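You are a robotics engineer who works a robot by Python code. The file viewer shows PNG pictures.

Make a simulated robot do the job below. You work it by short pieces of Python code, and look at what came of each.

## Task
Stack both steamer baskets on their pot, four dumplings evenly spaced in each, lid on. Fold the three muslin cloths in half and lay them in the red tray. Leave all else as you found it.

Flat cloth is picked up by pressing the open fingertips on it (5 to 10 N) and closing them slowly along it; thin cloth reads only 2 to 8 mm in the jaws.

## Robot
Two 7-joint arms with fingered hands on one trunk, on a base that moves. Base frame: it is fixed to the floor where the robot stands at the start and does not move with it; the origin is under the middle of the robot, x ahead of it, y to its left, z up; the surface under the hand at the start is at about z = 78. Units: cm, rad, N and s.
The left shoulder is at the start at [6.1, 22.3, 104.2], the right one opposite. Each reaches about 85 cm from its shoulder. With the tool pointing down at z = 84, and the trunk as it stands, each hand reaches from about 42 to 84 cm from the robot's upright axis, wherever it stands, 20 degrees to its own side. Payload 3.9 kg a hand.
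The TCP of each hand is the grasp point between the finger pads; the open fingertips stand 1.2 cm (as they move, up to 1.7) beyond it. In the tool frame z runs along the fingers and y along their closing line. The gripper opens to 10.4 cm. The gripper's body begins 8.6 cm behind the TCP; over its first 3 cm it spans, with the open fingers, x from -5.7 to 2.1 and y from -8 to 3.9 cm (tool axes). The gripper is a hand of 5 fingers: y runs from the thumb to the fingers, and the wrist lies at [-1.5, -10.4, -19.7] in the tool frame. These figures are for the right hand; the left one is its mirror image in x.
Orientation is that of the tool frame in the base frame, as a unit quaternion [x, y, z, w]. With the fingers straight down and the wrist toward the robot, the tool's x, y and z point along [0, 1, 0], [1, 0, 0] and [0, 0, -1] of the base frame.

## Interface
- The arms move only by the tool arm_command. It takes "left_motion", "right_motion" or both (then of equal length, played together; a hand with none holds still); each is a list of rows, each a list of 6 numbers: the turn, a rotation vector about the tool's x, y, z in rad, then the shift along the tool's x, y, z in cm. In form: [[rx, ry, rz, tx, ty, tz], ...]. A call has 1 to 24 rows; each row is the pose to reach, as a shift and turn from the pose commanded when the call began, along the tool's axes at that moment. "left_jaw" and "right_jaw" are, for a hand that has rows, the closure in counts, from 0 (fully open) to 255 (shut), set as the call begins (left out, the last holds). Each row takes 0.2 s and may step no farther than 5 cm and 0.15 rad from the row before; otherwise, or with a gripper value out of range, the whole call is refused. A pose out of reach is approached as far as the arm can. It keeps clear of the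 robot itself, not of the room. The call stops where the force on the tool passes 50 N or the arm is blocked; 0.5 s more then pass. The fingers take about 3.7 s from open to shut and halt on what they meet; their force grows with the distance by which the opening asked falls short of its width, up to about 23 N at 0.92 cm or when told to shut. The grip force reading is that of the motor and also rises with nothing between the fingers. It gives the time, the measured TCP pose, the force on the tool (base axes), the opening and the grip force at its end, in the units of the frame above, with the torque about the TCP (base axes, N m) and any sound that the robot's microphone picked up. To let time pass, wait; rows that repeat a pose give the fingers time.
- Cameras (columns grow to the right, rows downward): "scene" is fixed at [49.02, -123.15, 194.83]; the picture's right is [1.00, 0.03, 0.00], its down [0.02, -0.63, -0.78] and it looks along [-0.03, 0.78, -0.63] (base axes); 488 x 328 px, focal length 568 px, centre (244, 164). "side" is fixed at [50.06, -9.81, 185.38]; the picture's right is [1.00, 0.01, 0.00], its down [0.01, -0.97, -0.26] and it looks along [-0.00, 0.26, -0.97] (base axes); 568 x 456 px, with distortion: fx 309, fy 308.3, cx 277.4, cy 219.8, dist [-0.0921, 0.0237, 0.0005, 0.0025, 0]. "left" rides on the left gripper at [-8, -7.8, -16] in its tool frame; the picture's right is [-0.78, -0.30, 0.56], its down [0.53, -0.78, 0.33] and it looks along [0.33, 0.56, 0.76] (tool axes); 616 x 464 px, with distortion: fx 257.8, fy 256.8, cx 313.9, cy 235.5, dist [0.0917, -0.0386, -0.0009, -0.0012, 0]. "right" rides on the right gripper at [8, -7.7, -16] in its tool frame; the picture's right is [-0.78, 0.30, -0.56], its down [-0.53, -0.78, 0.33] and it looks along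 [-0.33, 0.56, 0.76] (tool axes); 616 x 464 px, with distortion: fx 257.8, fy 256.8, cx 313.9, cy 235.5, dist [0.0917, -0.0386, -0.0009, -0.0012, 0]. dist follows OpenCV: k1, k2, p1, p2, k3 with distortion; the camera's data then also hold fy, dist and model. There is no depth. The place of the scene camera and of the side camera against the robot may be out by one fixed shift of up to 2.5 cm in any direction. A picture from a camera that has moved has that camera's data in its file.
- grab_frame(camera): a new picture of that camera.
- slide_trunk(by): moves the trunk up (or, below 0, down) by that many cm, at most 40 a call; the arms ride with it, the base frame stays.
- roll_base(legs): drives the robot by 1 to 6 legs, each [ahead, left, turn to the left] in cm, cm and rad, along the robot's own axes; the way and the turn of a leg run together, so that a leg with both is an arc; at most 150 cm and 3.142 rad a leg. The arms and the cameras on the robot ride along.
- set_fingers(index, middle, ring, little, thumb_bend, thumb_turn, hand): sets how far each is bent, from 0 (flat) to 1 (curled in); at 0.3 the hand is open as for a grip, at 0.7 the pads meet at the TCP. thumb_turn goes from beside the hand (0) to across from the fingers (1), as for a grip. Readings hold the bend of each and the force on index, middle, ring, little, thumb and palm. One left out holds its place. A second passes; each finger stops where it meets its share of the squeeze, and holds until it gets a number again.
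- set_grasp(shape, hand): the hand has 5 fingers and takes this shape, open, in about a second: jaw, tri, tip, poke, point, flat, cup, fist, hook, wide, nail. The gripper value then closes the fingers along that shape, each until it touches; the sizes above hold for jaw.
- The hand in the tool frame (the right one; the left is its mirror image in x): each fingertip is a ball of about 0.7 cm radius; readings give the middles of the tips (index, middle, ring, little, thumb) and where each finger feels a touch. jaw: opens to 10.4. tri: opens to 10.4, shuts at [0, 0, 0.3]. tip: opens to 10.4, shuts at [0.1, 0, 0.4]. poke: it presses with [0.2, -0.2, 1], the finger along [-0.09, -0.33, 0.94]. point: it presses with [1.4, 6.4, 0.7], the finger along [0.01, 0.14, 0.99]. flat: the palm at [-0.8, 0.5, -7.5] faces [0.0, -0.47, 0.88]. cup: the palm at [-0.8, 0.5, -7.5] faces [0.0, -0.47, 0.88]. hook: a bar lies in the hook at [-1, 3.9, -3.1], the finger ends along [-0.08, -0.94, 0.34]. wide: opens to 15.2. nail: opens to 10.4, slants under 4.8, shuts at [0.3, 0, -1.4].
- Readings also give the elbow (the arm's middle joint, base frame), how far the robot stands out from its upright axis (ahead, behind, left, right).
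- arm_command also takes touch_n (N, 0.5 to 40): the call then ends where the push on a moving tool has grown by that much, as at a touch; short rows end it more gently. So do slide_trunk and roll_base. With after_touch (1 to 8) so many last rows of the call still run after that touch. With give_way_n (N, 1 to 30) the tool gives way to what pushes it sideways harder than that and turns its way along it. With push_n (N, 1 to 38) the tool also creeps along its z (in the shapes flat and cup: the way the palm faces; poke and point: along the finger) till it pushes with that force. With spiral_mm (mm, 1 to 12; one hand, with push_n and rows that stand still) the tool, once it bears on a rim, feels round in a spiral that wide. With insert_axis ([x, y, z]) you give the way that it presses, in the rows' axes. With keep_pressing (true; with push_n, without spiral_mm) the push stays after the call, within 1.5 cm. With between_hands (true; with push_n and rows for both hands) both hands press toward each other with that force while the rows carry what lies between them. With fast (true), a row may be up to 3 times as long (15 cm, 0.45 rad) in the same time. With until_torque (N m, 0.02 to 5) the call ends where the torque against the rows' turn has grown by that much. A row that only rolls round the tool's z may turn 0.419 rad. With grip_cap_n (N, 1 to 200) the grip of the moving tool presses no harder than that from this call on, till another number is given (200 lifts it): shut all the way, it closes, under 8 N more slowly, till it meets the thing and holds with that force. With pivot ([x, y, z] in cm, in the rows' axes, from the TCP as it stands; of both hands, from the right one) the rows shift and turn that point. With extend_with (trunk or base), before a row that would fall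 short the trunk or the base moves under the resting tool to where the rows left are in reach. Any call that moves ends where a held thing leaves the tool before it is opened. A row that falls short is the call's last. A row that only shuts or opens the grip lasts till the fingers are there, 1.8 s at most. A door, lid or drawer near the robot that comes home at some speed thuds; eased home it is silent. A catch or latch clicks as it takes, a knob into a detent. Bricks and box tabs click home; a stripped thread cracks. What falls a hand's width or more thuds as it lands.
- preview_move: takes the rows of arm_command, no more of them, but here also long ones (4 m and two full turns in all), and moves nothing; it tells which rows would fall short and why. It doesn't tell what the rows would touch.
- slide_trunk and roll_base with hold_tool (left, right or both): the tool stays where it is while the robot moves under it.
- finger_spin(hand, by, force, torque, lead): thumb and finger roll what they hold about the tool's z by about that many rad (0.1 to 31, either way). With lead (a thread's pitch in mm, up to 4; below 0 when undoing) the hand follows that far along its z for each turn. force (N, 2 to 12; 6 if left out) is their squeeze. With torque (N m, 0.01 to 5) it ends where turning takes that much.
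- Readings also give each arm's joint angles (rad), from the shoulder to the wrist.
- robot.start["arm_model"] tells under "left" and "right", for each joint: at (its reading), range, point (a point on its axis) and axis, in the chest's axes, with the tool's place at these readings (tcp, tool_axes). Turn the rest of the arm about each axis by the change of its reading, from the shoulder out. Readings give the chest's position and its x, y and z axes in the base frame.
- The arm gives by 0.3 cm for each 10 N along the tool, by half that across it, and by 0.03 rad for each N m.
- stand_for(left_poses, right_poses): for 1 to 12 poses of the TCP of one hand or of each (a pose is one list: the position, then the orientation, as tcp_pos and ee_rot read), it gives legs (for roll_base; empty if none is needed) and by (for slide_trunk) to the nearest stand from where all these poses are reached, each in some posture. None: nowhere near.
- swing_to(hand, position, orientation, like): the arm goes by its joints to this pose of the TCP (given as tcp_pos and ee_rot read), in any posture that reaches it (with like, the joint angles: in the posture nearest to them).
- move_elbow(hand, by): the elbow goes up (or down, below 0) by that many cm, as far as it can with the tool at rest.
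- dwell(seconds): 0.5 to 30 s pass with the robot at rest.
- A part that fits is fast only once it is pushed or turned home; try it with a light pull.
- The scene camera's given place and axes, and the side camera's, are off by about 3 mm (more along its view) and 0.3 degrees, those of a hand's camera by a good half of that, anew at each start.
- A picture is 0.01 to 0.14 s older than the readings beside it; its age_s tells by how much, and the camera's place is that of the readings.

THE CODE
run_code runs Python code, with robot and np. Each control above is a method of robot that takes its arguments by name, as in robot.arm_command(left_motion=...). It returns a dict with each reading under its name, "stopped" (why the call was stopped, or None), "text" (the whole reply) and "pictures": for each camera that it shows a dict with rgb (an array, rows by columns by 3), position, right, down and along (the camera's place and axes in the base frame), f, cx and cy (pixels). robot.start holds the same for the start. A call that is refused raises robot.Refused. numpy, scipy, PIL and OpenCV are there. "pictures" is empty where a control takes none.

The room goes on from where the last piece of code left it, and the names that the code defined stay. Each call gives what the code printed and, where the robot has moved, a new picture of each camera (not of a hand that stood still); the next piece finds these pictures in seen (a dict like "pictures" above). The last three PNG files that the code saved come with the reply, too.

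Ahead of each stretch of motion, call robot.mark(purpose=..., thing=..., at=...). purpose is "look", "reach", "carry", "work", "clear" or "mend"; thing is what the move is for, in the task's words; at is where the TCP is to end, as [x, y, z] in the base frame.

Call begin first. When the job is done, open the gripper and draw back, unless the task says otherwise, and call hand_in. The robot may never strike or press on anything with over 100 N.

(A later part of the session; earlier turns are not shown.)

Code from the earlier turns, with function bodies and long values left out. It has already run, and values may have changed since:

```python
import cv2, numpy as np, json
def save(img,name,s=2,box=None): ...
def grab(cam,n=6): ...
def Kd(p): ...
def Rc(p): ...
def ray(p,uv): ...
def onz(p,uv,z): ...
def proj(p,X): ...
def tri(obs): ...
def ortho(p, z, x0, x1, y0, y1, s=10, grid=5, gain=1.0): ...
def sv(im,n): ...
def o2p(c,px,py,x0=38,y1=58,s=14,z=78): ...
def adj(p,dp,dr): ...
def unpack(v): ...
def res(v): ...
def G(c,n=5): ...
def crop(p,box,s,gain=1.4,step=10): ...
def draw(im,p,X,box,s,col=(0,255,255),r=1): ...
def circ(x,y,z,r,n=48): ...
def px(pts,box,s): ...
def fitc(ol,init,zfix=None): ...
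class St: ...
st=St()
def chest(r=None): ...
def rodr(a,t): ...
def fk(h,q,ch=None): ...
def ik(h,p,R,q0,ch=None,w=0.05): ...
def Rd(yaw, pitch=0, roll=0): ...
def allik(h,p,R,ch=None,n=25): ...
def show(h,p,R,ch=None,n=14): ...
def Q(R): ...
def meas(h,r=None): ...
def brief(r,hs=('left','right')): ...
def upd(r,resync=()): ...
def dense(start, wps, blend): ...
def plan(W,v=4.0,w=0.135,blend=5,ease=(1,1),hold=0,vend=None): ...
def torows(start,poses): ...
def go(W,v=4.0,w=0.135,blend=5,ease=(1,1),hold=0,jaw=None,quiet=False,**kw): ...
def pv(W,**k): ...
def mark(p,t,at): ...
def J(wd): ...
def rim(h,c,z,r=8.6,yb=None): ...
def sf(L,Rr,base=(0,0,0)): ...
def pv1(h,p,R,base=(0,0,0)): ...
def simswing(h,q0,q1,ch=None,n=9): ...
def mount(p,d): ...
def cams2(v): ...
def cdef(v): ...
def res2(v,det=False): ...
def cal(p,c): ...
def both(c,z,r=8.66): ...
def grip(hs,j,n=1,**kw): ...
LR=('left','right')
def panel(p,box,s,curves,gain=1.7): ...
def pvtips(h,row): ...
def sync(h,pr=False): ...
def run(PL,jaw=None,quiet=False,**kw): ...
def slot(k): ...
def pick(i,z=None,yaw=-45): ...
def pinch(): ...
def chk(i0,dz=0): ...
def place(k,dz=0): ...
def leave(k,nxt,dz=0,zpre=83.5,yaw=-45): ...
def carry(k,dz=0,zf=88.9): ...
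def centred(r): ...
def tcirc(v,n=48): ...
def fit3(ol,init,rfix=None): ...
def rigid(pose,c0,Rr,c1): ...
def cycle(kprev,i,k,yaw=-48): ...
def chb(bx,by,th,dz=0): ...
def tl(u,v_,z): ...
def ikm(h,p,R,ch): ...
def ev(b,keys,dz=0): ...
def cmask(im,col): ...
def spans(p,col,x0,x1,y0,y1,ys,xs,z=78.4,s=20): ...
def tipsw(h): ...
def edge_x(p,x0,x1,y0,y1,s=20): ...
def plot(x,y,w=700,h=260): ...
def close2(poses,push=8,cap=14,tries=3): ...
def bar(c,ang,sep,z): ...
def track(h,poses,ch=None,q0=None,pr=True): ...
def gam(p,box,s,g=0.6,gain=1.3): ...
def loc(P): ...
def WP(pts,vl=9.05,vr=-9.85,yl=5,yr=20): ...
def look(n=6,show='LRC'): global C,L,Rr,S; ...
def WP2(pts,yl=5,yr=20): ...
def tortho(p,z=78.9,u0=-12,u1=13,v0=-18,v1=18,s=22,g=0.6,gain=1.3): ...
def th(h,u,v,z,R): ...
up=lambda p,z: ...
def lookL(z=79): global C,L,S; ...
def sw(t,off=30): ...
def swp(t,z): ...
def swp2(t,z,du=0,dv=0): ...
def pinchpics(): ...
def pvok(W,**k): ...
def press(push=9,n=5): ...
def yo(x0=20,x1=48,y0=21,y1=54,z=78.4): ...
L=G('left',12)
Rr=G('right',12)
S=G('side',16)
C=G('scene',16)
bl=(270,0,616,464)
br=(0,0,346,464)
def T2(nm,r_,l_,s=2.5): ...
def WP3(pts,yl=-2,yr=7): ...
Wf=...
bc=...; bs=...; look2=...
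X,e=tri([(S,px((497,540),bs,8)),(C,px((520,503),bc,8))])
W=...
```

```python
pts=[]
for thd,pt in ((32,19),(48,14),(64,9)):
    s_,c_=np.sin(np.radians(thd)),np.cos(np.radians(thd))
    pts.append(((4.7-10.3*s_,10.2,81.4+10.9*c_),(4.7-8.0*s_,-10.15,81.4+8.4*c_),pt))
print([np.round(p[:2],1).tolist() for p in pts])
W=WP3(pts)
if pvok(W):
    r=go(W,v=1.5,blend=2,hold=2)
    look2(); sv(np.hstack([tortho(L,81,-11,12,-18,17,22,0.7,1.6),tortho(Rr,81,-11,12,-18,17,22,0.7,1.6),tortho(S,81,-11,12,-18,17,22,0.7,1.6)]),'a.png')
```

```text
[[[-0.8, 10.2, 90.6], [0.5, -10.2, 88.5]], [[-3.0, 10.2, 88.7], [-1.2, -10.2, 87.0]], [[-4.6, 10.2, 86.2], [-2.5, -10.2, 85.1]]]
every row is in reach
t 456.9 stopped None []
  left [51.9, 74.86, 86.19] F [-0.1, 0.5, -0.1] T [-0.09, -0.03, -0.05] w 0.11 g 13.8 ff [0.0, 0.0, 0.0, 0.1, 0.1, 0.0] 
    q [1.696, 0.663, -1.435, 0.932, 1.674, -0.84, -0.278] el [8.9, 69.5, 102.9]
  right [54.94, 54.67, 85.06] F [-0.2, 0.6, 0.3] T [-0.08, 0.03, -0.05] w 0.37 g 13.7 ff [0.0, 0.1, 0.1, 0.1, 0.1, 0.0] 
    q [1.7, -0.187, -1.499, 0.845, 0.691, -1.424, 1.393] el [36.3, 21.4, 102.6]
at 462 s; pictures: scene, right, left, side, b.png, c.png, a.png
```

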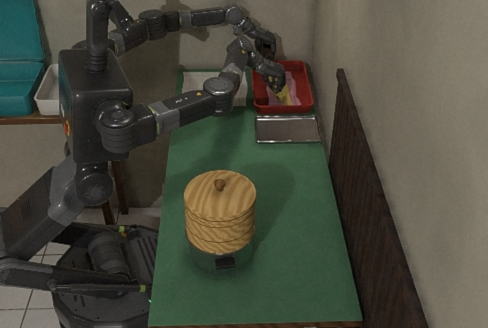

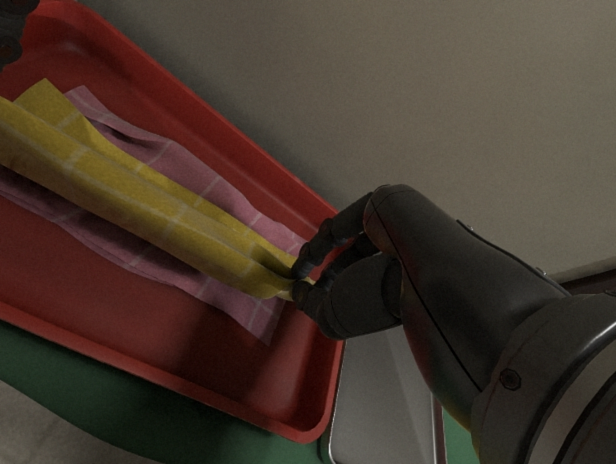

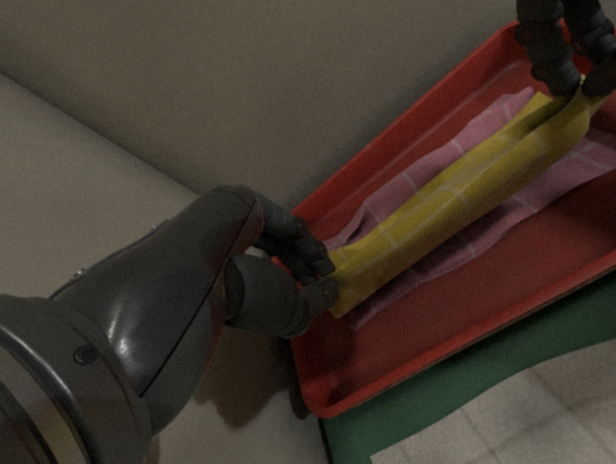

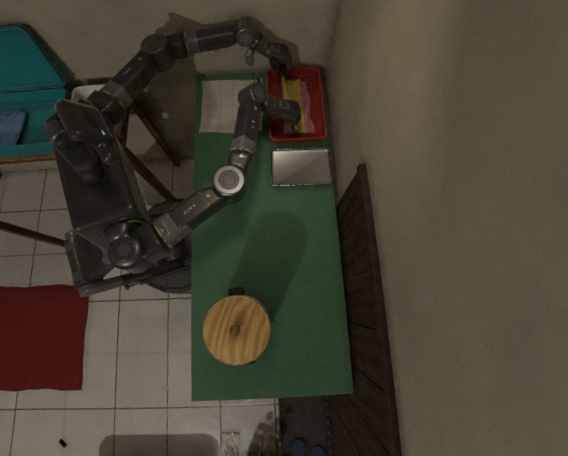

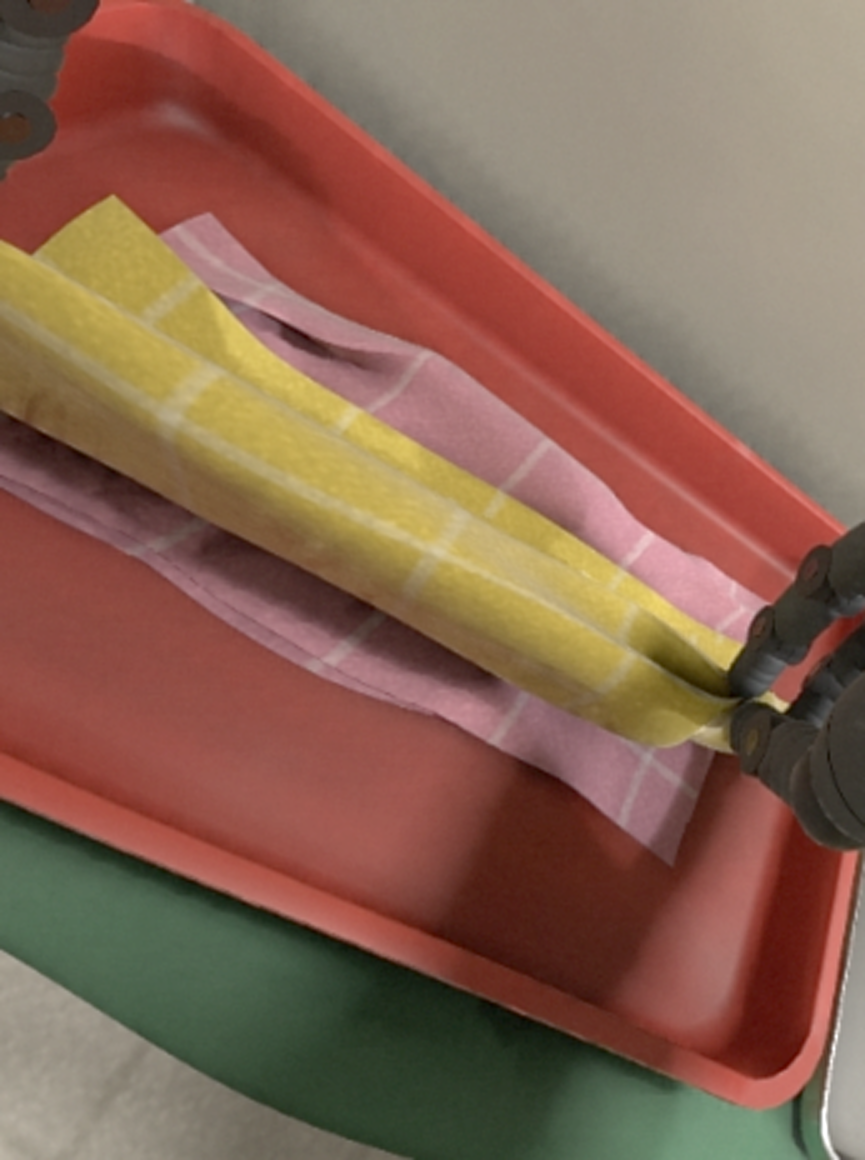

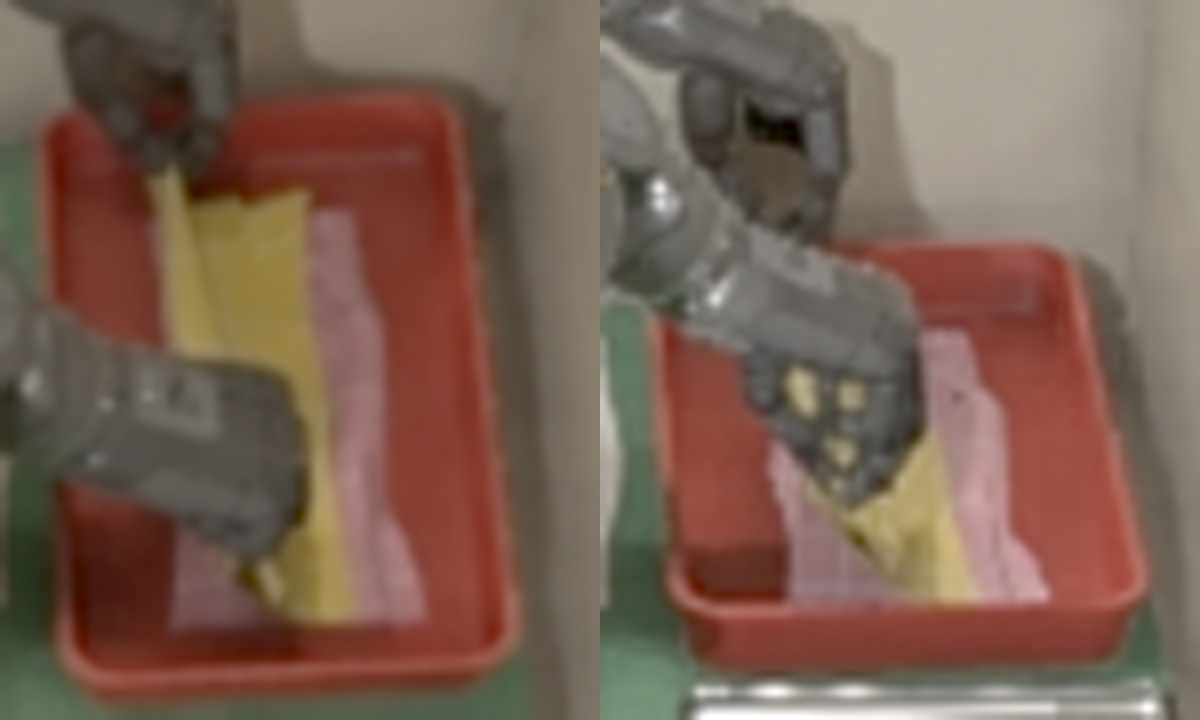

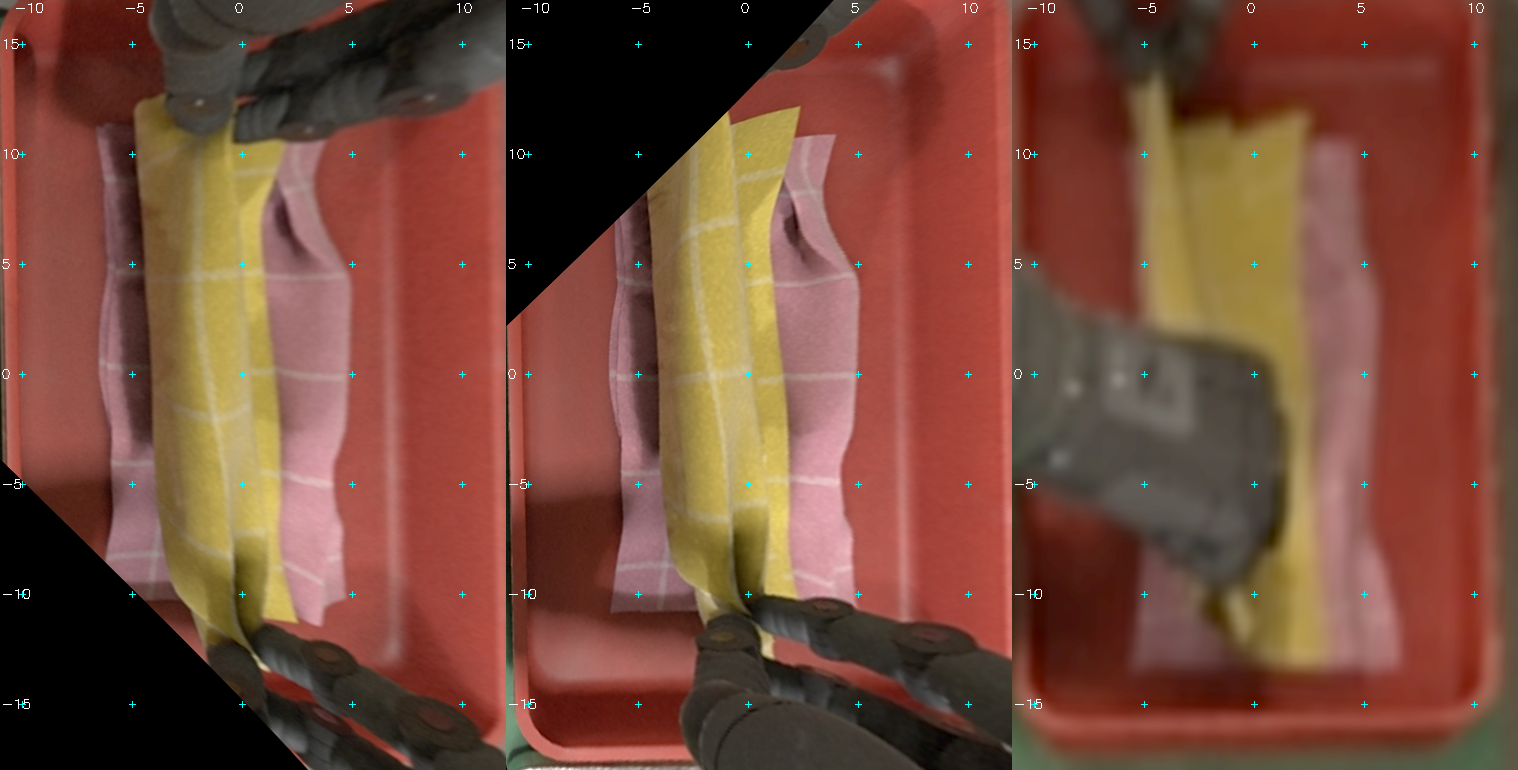

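```python
W=WP3([((-5.8,10.2,83.8),(-3.6,-10.15,83.2),1),((-6.4,10.2,81.3),(-4.2,-10.15,81.2),-7)])
W2=WP3([((-6.2,10.2,85),(-4.2,-10.15,85),-5)])
if pvok({h:W[h]+W2[h] for h in LR}):
    r=go(W,v=1.4,blend=2,hold=1)
    mark('clear','yellow muslin cloth',tl(-8,10,88))
    r=grip(LR,J(1.8),3)
    if not r['stopped']:
        W=WP3([((-6.2,10.2,85),(-4.2,-10.15,85),-5),((-9,10.3,88.5),(-8,-10.15,88.5),2)],yl=0,yr=8)
        r=go(W,v=2.0,blend=2,hold=1,jaw=J(5.6))
    look2(); sv(np.hstack([tortho(L,80,-12,11,-18,17,22,0.7,1.6),tortho(Rr,80,-12,11,-18,17,22,0.7,1.6),tortho(S,80,-12,11,-18,17,22,0.7,1.6)]),'a.png')
```

```text
every row is in reach
t 464.1 stopped None []
  left [50.02, 74.79, 81.34] F [0.0, 0.4, -0.1] T [-0.08, -0.01, -0.02] w 0.09 g 14.0 ff [0.1, 0.1, 0.1, 0.1, 0.0, 0.0] 
    q [1.717, 0.499, -1.534, 0.665, 1.707, -1.061, -0.351] el [13.3, 66.4, 103.0]
  right [53.18, 54.64, 81.19] F [-0.2, 0.4, 0.8] T [-0.05, 0.04, -0.01] w 0.35 g 13.9 ff [0.0, 0.1, 0.2, 0.0, 0.0, 0.0] 
    q [1.662, -0.278, -1.377, 0.569, 0.86, -1.398, 1.18] el [34.4, 23.6, 101.6]
t 465.5 stopped None []
  left [50.03, 74.81, 81.35] F [-0.1, 0.6, -0.1] T [-0.09, -0.01, -0.02] w 1.98 g 0.0 ff [0.0, 0.1, 0.0, 0.0, 0.0, 0.1] 
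    q [1.717, 0.499, -1.534, 0.665, 1.707, -1.061, -0.351] el [13.3, 66.4, 103.0]
  right [53.21, 54.64, 81.16] F [-0.2, 0.1, 0.5] T [-0.03, 0.03, 0.0] w 1.87 g 0.0 ff [0.0, 0.0, 0.0, 0.1, 0.0, 0.1] 
    q [1.66, -0.278, -1.379, 0.569, 0.859, -1.396, 1.182] el [34.4, 23.6, 101.5]
t 467.1 stopped None []
  left [47.38, 74.71, 88.54] F [-0.2, 0.5, -0.3] T [-0.08, -0.05, -0.03] w 5.41 g 0.1 ff [0.0, 0.0, 0.0, 0.1, 0.1, 0.0] 
    q [1.796, 0.752, -1.51, 1.084, 1.628, -0.988, -0.12] el [6.3, 70.8, 105.4]
  right [49.48, 54.34, 88.47] F [0.0, 0.2, 0.4] T [-0.03, 0.05, -0.02] w 5.46 g 0.0 ff [0.0, 0.0, 0.0, 0.1, 0.0, 0.1] 
    q [1.792, -0.169, -1.491, 0.974, 0.89, -1.555, 1.419] el [36.7, 20.9, 105.6]
at 467 s; pictures: scene, right, left, side, b.png, c.png, a.png
```

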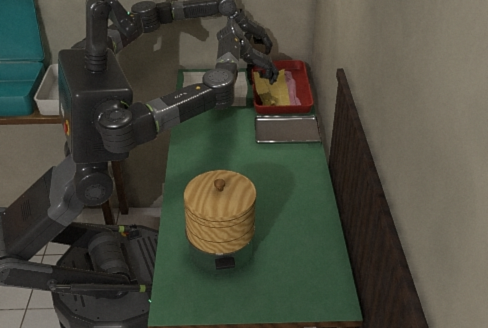

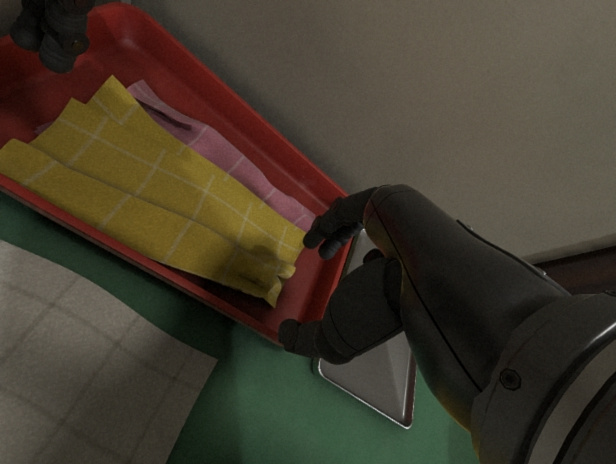

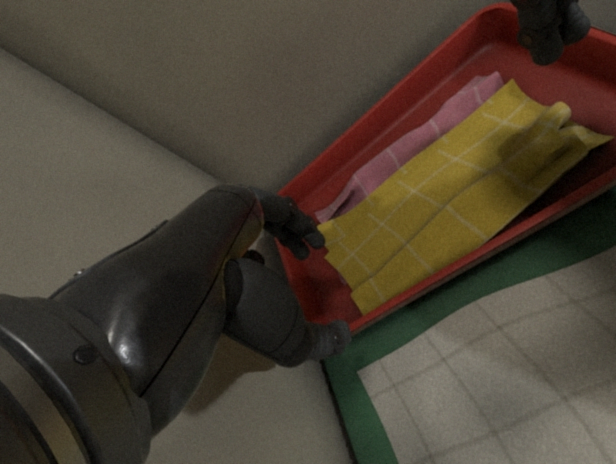

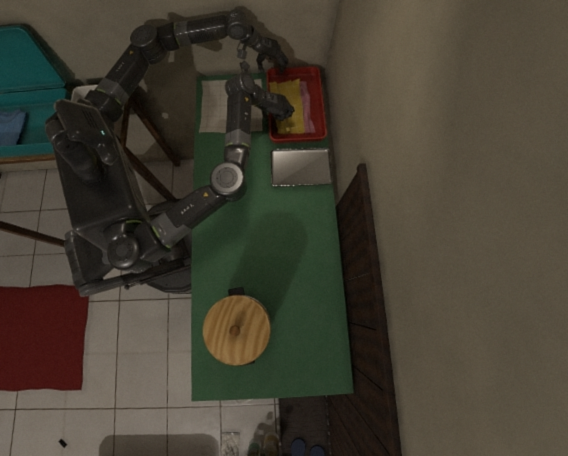

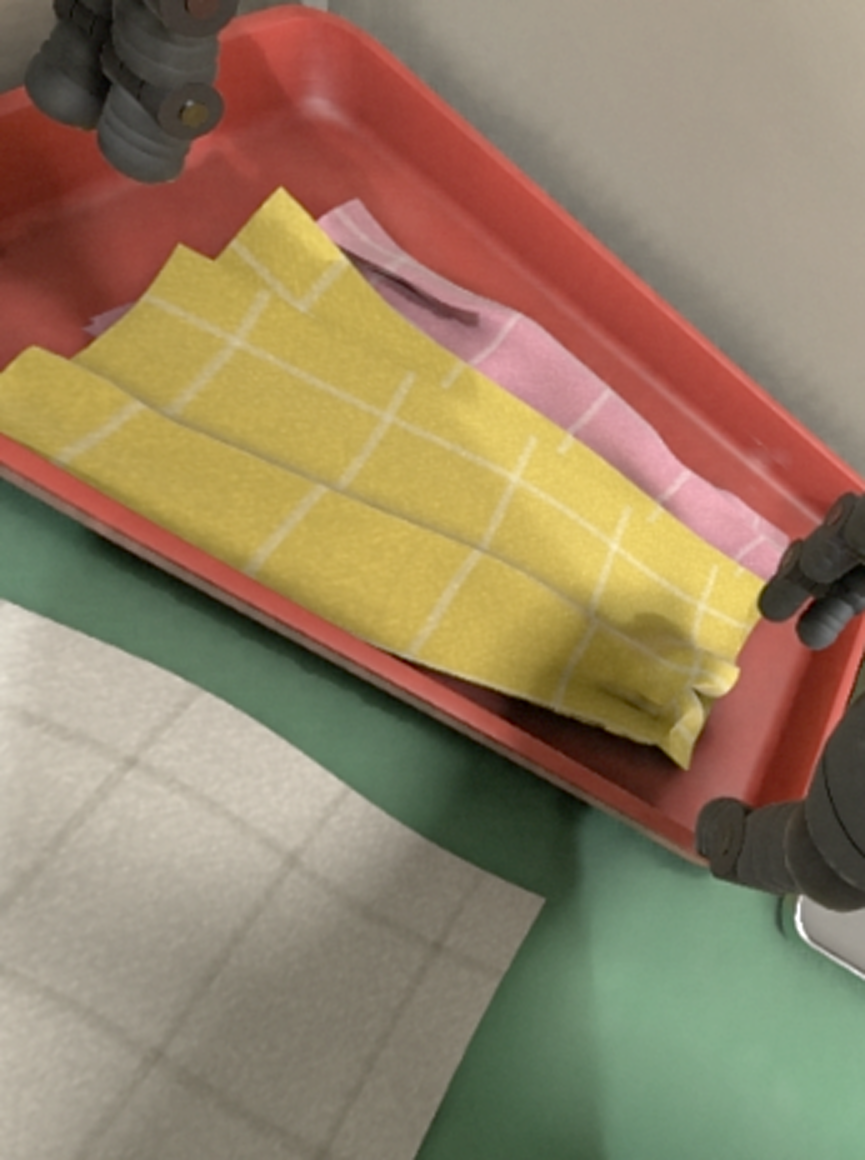

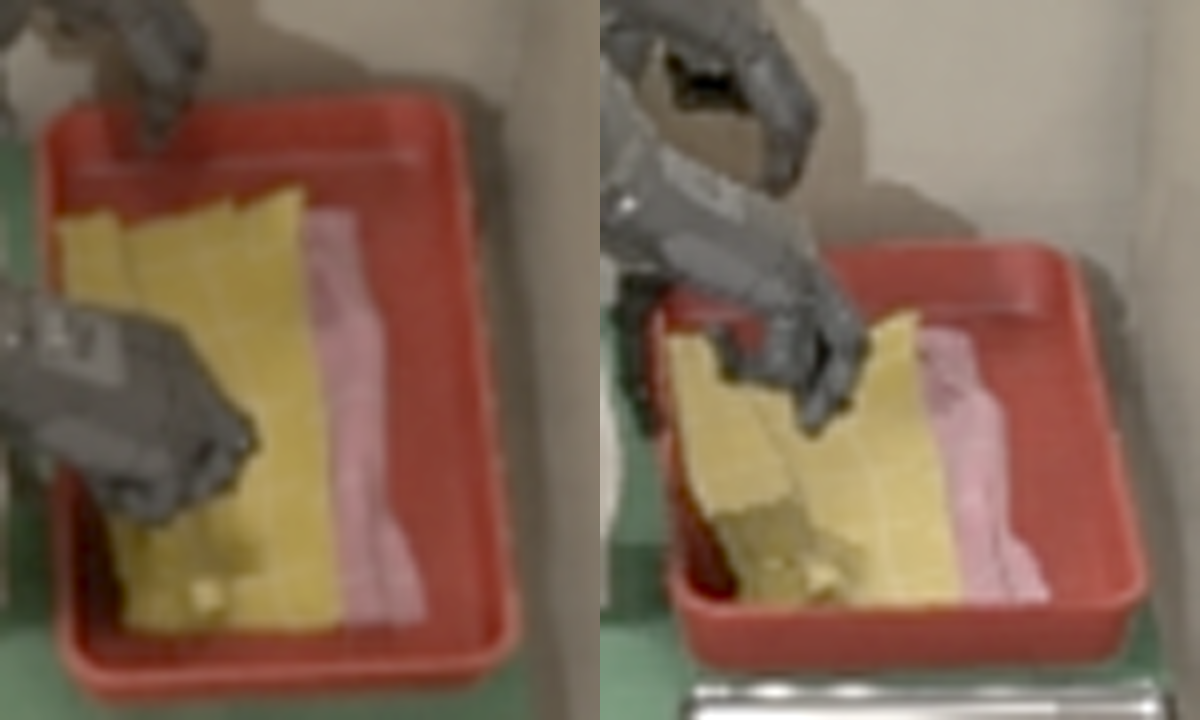

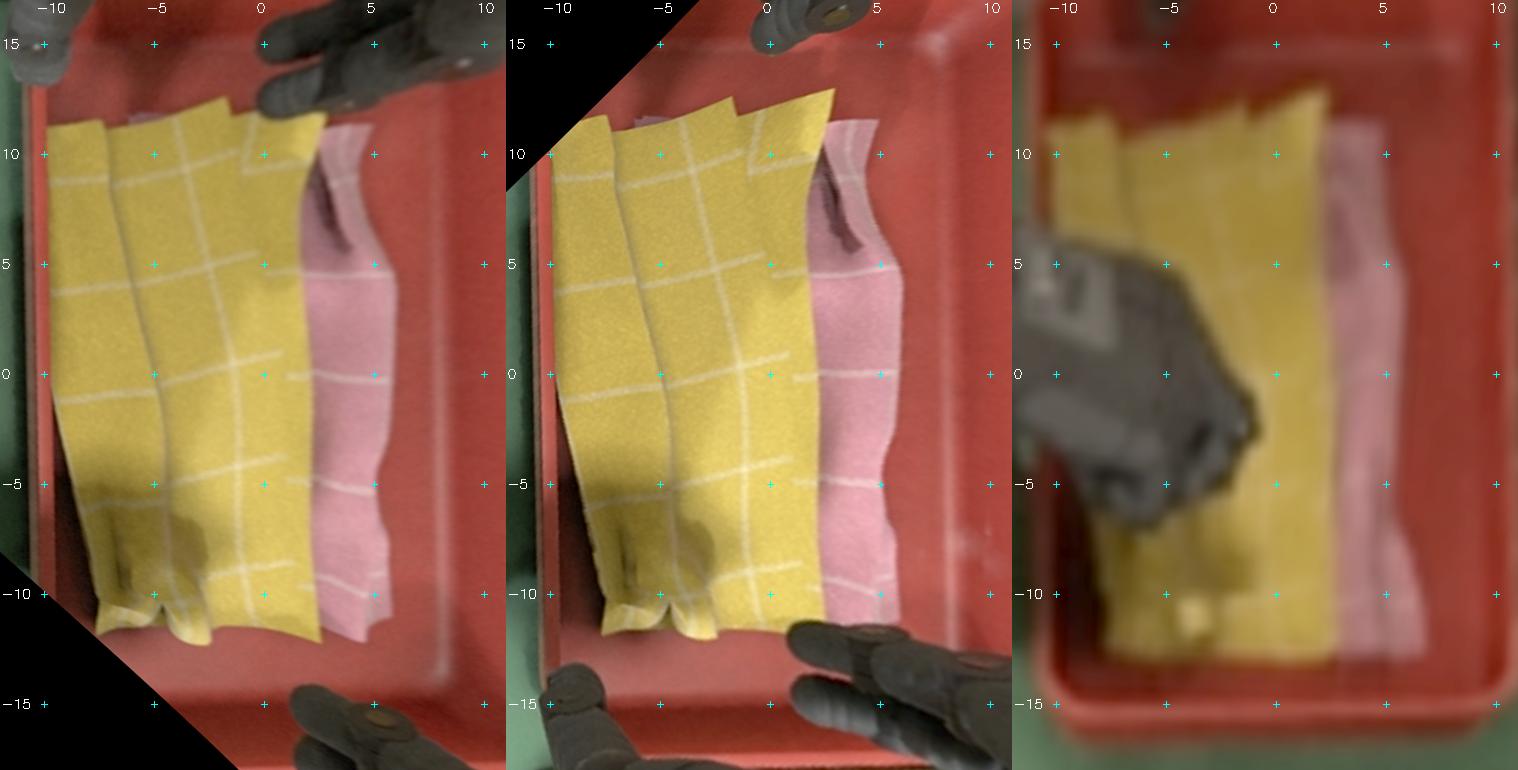

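```python
L=G('left',20); Rr=G('right',20)
b1=(300,170,440,330); b2=(0,50,200,210)
sv(gam(L,b1,6,0.9,2.2),'a.png'); sv(gam(Rr,b2,5,0.9,2.2),'b.png')
sv(np.hstack([gam(L,(470,60,616,200),5,0.9,2.2),gam(Rr,(200,190,330,330),5,0.9,2.2)]),'c.png')
```

```text
at 467 s; pictures: a.png, b.png, c.png
```

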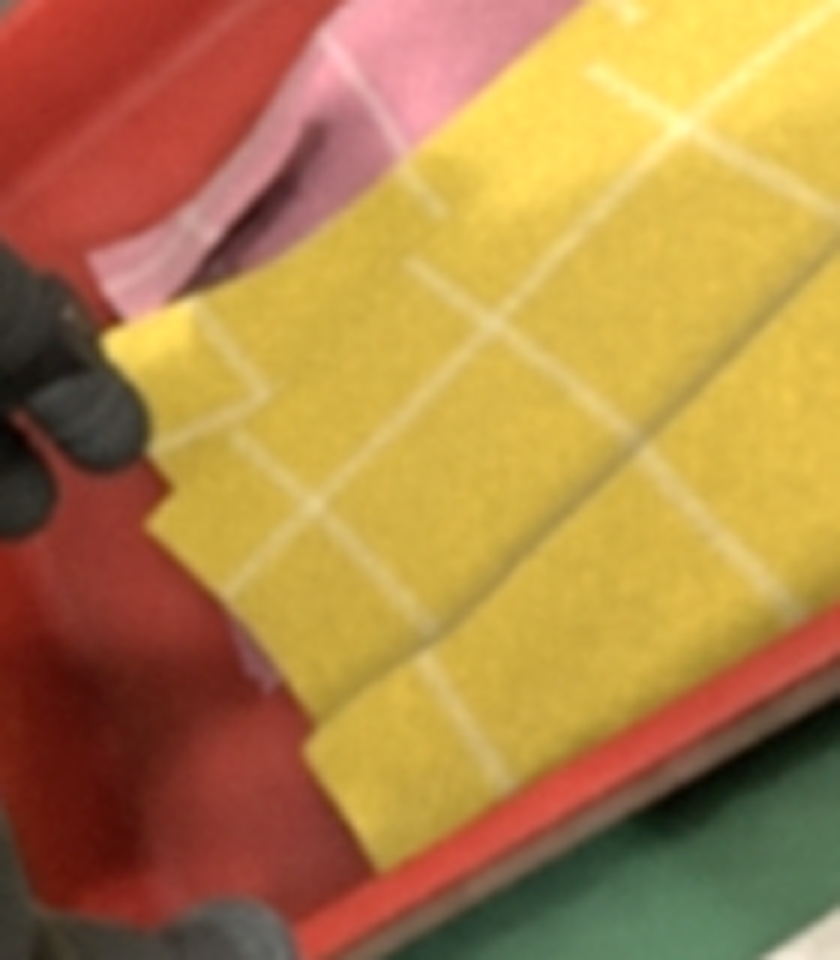

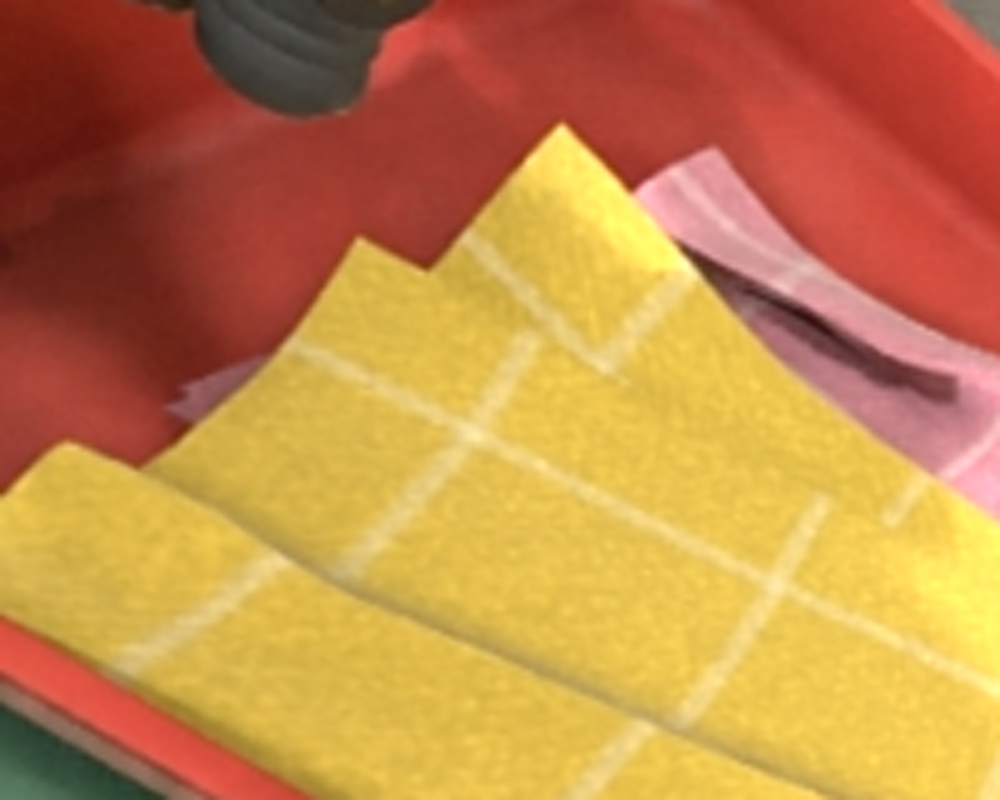

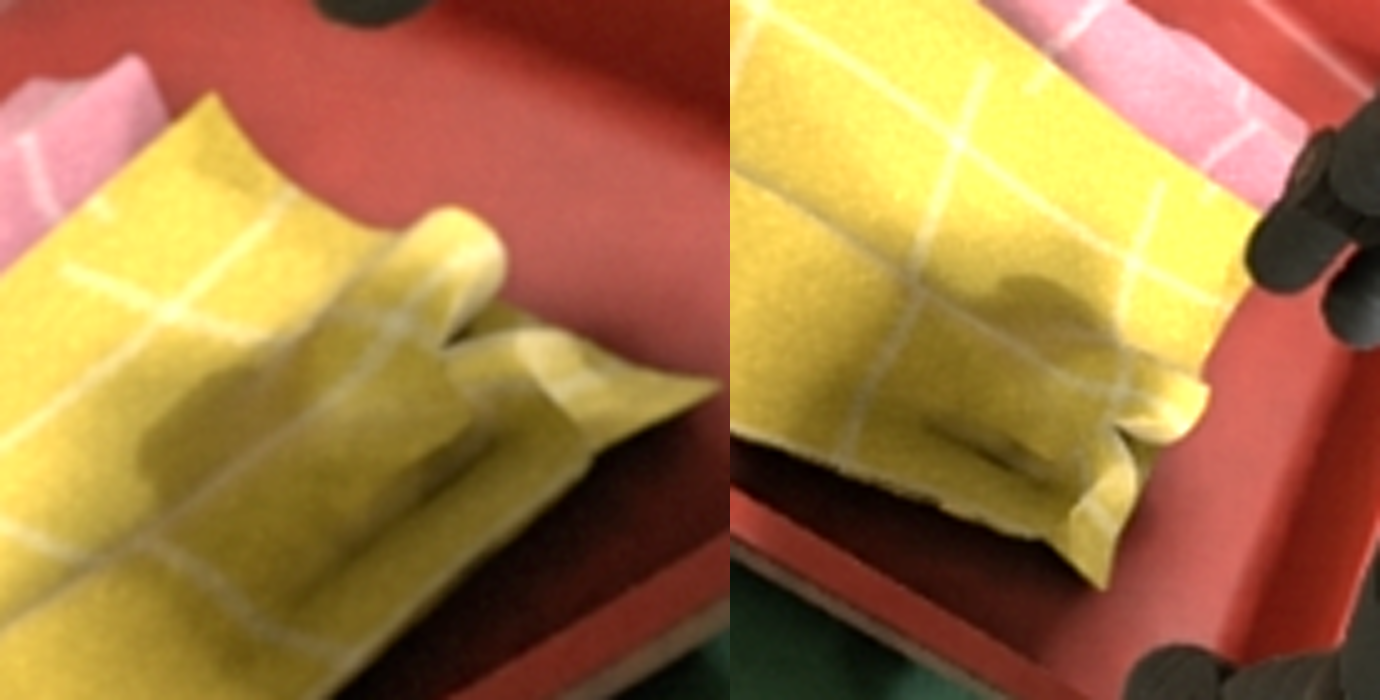

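```python
def T3(nm,l_,r_):
    X,e=tri([(L,px(l_,b1,6)),(Rr,px(r_,b2,5))]); print(nm,loc(X),np.round(np.abs(e).max(),1))
T3('top corner',(146,525),(358,237)); T3('bot corner',(101,338),(562,122)); T3('top10 end',(235,435),(533,335)); T3('top 10x10',(315,505),(472,432))
T3('bot 10x10',(267,395),(603,368)); T3('bot10 end',(197,300),(692,272)); T3('top5 end',(410,260),(825,495)); T3('bot5 end',(402,165),(925,478))
T3('tube cor',(304,748),(67,442)); T3('tube 10',(423,660),(277,558)); T3('tube10 wall',(508,785),(120,668)); T3('pink c1',(268,690),(165,408)); T3('pink c2',(240,655),(185,387)); T3('pink loop',(88,255),(716,148)); T3('top side10',(228,595),(287,345))
X,e=tri([(L,px((215,92),(470,60),5)),(S,px((345,622),bs,8))]); print(loc(X),e)
```

```text
top corner [[-1.9 12.5 80.1]] 0.1
bot corner [[-0.4 10.4 83.9]] 1.2
top10 end [[-1.3 10.1 80. ]] 0.1
top 10x10 [[-3.4  9.4 79.7]] 0.1
bot 10x10 [[-0.9  9.2 79.9]] 0.0
bot10 end [[ 1.2  9.3 81. ]] 0.3
top5 end [[-0.2  5.6 79.8]] 0.3
bot5 end [[ 1.5  4.7 80.1]] 0.1
tube cor [[-7.9 11.1 81.1]] 0.1
tube 10 [[-7.5  8.8 80.7]] 0.2
tube10 wall [[-10.    8.4  81. ]] 0.2
pink c1 [[-6.  11.8 79.7]] 0.3
pink c2 [[-5.6 11.8 80.1]] 2.4
pink loop [[ 4.1 11.  80.8]] 0.2
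top side10 [[-4.2 11.6 80.1]] 0.2
[[  2.9 -12.5  79.6]] [array([-0.4, -0.1]), array([-0.1,  0.1])]
at 467 s; pictures: none, as the robot has not moved
```

```python
RF=Rd(6,0); PF=tl(-0.45,11.0,81.0)
W={'left':[(tl(-2,11,85.5),RF),(PF,RF)]}
if pvok(W):
    mark('mend','yellow muslin cloth',PF)
    r=go(W,v=[2.5,1.4],blend=2,hold=1,jaw=J(2.9))
    r0=r
    r=grip(['left'],None,6,push_n=4)
    dF=np.array(r['left_contact_force'])-r0['left_contact_force']; dT=np.array(r['left_ft_torque'])-r0['left_ft_torque']; print(dF,'cop',-dT[1]/dF[2]*100,dT[0]/dF[2]*100,loc(tipsw('left')))
    L=G('left',12); Rr=G('right',12)
    sv(gam(L,(270,200,440,370),5,0.9,2.4),'a.png'); sv(gam(Rr,b2,5,0.9,2.4),'b.png')
```

```text
left hand would fall short: row 5 (row 5: joint 4 at its end (1 is at the shoulder); short by 1.2 cm and 0.0 rad; the last pose is in reach with the trunk moved by -15.0 cm; with extend_with the robot looks for a place from which the rows are in reach)
at 467 s; pictures: scene, side
```

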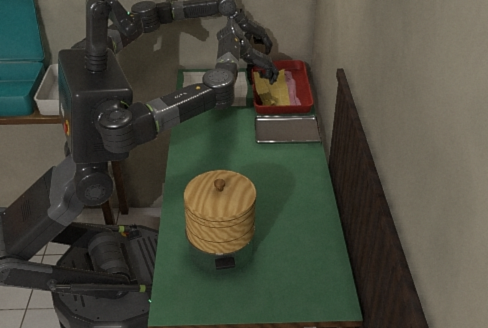

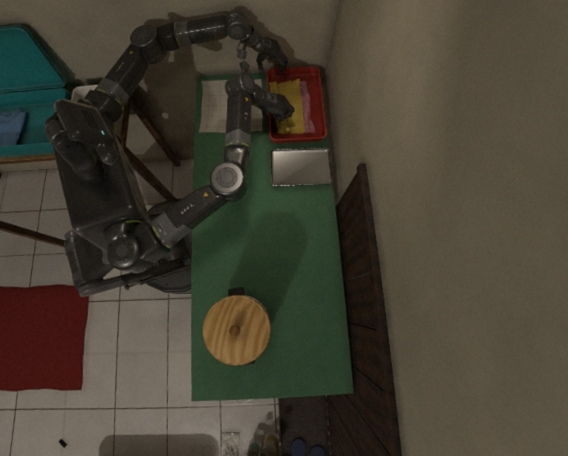

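```python
for yw,pt in ((14,3),(18,3),(18,6),(24,2)):
    print(yw,pt,end=' '); R_=Rd(yw,pt); pvok({'left':[(tl(-2,11,85.5),R_),(tl(-0.45,11,80.0),R_),(tl(1,11,80.0),R_)]})
cpos=np.array(st.r['chest position']); cax=np.array(st.r['chest axes']).T; hd=0.433
for d in (0,3.5,6.4):
    ch=(cpos+d*np.array([np.cos(hd),np.sin(hd),0]),cax); print('base +',d)
    track('left',[(np.array([40,76,88.]),Rd(12)),(np.array([30.6,76.5,84]),Rd(16)),(np.array([30.6,76.5,79.2]),Rd(16)),(np.array([33,76,95.]),Rd(16))],ch)
    track('right',[(np.array([40,55,88.]),Rd(18)),(np.array([31.3,55.7,84]),Rd(22)),(np.array([31.3,55.7,79.2]),Rd(22)),(np.array([33.7,55.5,95.]),Rd(22))],ch)
```

```text
14 3 every row is in reach
18 3 every row is in reach
18 6 every row is in reach
24 2 every row is in reach
base + 0
left [40. 76. 88.] err 0.00 q [ 1.82  0.98 -1.56  1.42  1.45 -1.02  0.25] pts [[-0.7, 73.4, 105.4], [29.5, 75.3, 107.7]]
left [30.6 76.5 84. ] err 0.00 q [ 1.76  1.28 -1.59  1.74  1.34 -0.95  0.39] pts [[-10.1, 74.1, 104.2], [20.2, 75.1, 103.7]]
left [30.6 76.5 79.2] err 0.00 q [ 1.68  1.27 -1.64  1.73  1.27 -0.83  0.43] pts [[-9.9, 74.1, 103.1], [20.2, 75.1, 98.9]]
left [33. 76. 95.] err 0.00 q [ 1.95  1.16 -1.5   1.63  1.46 -1.2   0.34] pts [[-6.8, 74.0, 107.2], [22.6, 74.6, 114.7]]
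right [40. 55. 88.] err 0.00 q [ 1.78 -0.16 -1.48  1.26  0.92 -1.63  1.49] pts [[37.1, 20.9, 105.0], [30.5, 50.3, 107.7]]
right [31.3 55.7 84. ] err 0.00 q [ 1.71 -0.25 -1.54  1.4   0.88 -1.68  1.65] pts [[35.2, 23.1, 102.8], [22.2, 50.4, 103.7]]
right [31.3 55.7 79.2] err 0.00 q [ 1.63 -0.25 -1.61  1.39  0.82 -1.62  1.69] pts [[35.0, 23.0, 100.2], [22.2, 50.4, 98.9]]
right [33.7 55.5 95. ] err 0.00 q [ 1.89 -0.23 -1.37  1.32  1.   -1.76  1.5 ] pts [[35.3, 22.5, 108.7], [24.6, 50.2, 114.7]]
base + 3.5
left [40. 76. 88.] err 0.00 q [ 1.82  1.08 -1.54  1.59  1.41 -1.03  0.33] pts [[-0.7, 75.4, 105.2], [29.5, 75.3, 107.7]]
left [30.6 76.5 84. ] err 0.00 q [ 1.76  1.37 -1.59  1.88  1.31 -0.96  0.43] pts [[-10.1, 75.2, 104.1], [20.2, 75.1, 103.7]]
left [30.6 76.5 79.2] err 0.00 q [ 1.67  1.36 -1.64  1.86  1.23 -0.84  0.48] pts [[-9.8, 75.2, 103.2], [20.2, 75.1, 98.9]]
left [33. 76. 95.] err 0.00 q [ 1.95  1.26 -1.48  1.77  1.45 -1.23  0.39] pts [[-6.6, 75.5, 106.7], [22.6, 74.6, 114.7]]
right [40. 55. 88.] err 0.00 q [ 1.77 -0.14 -1.48  1.4   0.93 -1.7   1.59] pts [[40.6, 21.9, 104.9], [30.5, 50.3, 107.7]]
right [31.3 55.7 84. ] err 0.00 q [ 1.7  -0.26 -1.54  1.51  0.89 -1.75  1.74] pts [[38.2, 24.7, 102.6], [22.2, 50.4, 103.7]]
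right [31.3 55.7 79.2] err 0.00 q [ 1.63 -0.26 -1.62  1.49  0.82 -1.69  1.78] pts [[38.1, 24.6, 100.1], [22.2, 50.4, 98.9]]
right [33.7 55.5 95. ] err 0.00 q [ 1.88 -0.23 -1.36  1.44  1.01 -1.83  1.59] pts [[38.5, 24.0, 108.6], [24.6, 50.2, 114.7]]
base + 6.4
left [40. 76. 88.] err 0.00 q [ 1.81  1.16 -1.53  1.71  1.38 -1.05  0.38] pts [[-0.7, 76.8, 105.0], [29.5, 75.3, 107.7]]
left [30.6 76.5 84. ] err 0.00 q [ 1.75  1.45 -1.58  1.98  1.3  -0.96  0.46] pts [[-10.1, 75.8, 104.1], [20.2, 75.1, 103.7]]
left [30.6 76.5 79.2] err 0.00 q [ 1.67  1.44 -1.64  1.96  1.2  -0.84  0.51] pts [[-9.8, 75.9, 103.4], [20.2, 75.1, 98.9]]
left [33. 76. 95.] err 0.00 q [ 1.95  1.33 -1.46  1.88  1.45 -1.25  0.42] pts [[-6.5, 76.5, 106.2], [22.6, 74.6, 114.7]]
right [40. 55. 88.] err 0.00 q [ 1.77 -0.14 -1.47  1.5   0.94 -1.76  1.67] pts [[43.3, 23.0, 104.8], [30.5, 50.3, 107.7]]
right [31.3 55.7 84. ] err 0.00 q [ 1.7  -0.27 -1.54  1.58  0.9  -1.8   1.81] pts [[40.5, 26.3, 102.5], [22.2, 50.4, 103.7]]
right [31.3 55.7 79.2] err 0.00 q [ 1.63 -0.27 -1.63  1.57  0.83 -1.74  1.85] pts [[40.4, 26.2, 100.0], [22.2, 50.4, 98.9]]
right [33.7 55.5 95. ] err 0.00 q [ 1.88 -0.24 -1.34  1.52  1.03 -1.89  1.66] pts [[41.0, 25.5, 108.5], [24.6, 50.2, 114.7]]
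at 467 s; pictures: scene, side
```

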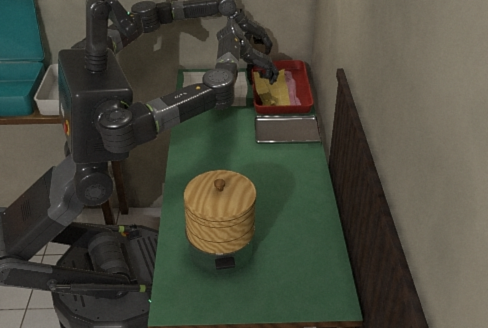

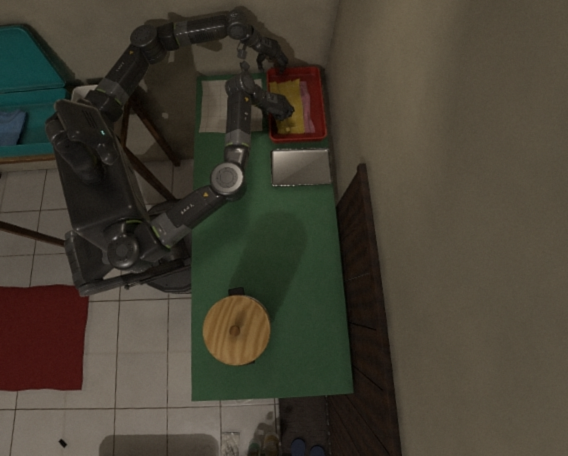

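```python
RF=Rd(14,3); PF=tl(-0.45,10.9,81.0)
W={'left':[(tl(-2,11,85.5),RF),(PF,RF)]}
if pvok(W):
    mark('mend','yellow muslin cloth',PF)
    r=go(W,v=[2.5,1.4],blend=2,hold=1,jaw=J(2.9))
    r0=r
    r=grip(['left'],None,6,push_n=4)
    dF=np.array(r['left_contact_force'])-r0['left_contact_force']; dT=np.array(r['left_ft_torque'])-r0['left_ft_torque']; print(dF,'cop',-dT[1]/dF[2]*100,dT[0]/dF[2]*100,loc(tipsw('left')))
    L=G('left',12); Rr=G('right',12)
    sv(gam(L,(270,200,440,370),5,0.9,2.4),'a.png'); sv(gam(Rr,b2,5,0.9,2.4),'b.png')
```

```text
every row is in reach
t 469.9 stopped None []
  left [55.95, 75.71, 81.02] F [-0.1, 0.9, -0.2] T [-0.13, -0.05, -0.06] w 2.88 g 0.2 ff [0.0, 0.1, 0.0, 0.1, 0.0, 0.0] 
    q [1.674, 0.394, -1.499, 0.552, 1.525, -0.833, -0.049] el [15.7, 64.0, 101.9]
t 471.5 stopped None []
  left [55.97, 75.74, 80.09] F [-0.2, 0.8, -0.1] T [-0.12, -0.05, -0.06] w 2.88 g 0.1 ff [0.0, 0.0, 0.0, 0.0, 0.0, 0.0] 
    q [1.658, 0.386, -1.492, 0.534, 1.525, -0.819, -0.061] el [15.9, 63.8, 101.4]
[-0.1 -0.1  0.1] cop -0.0 10.000000000000009 [[ 1.9 10.4 79.8]
 [ 1.5 12.2 79.9]
 [-2.6 10.5 79.7]]
at 471 s; pictures: scene, left, side, a.png, b.png
```

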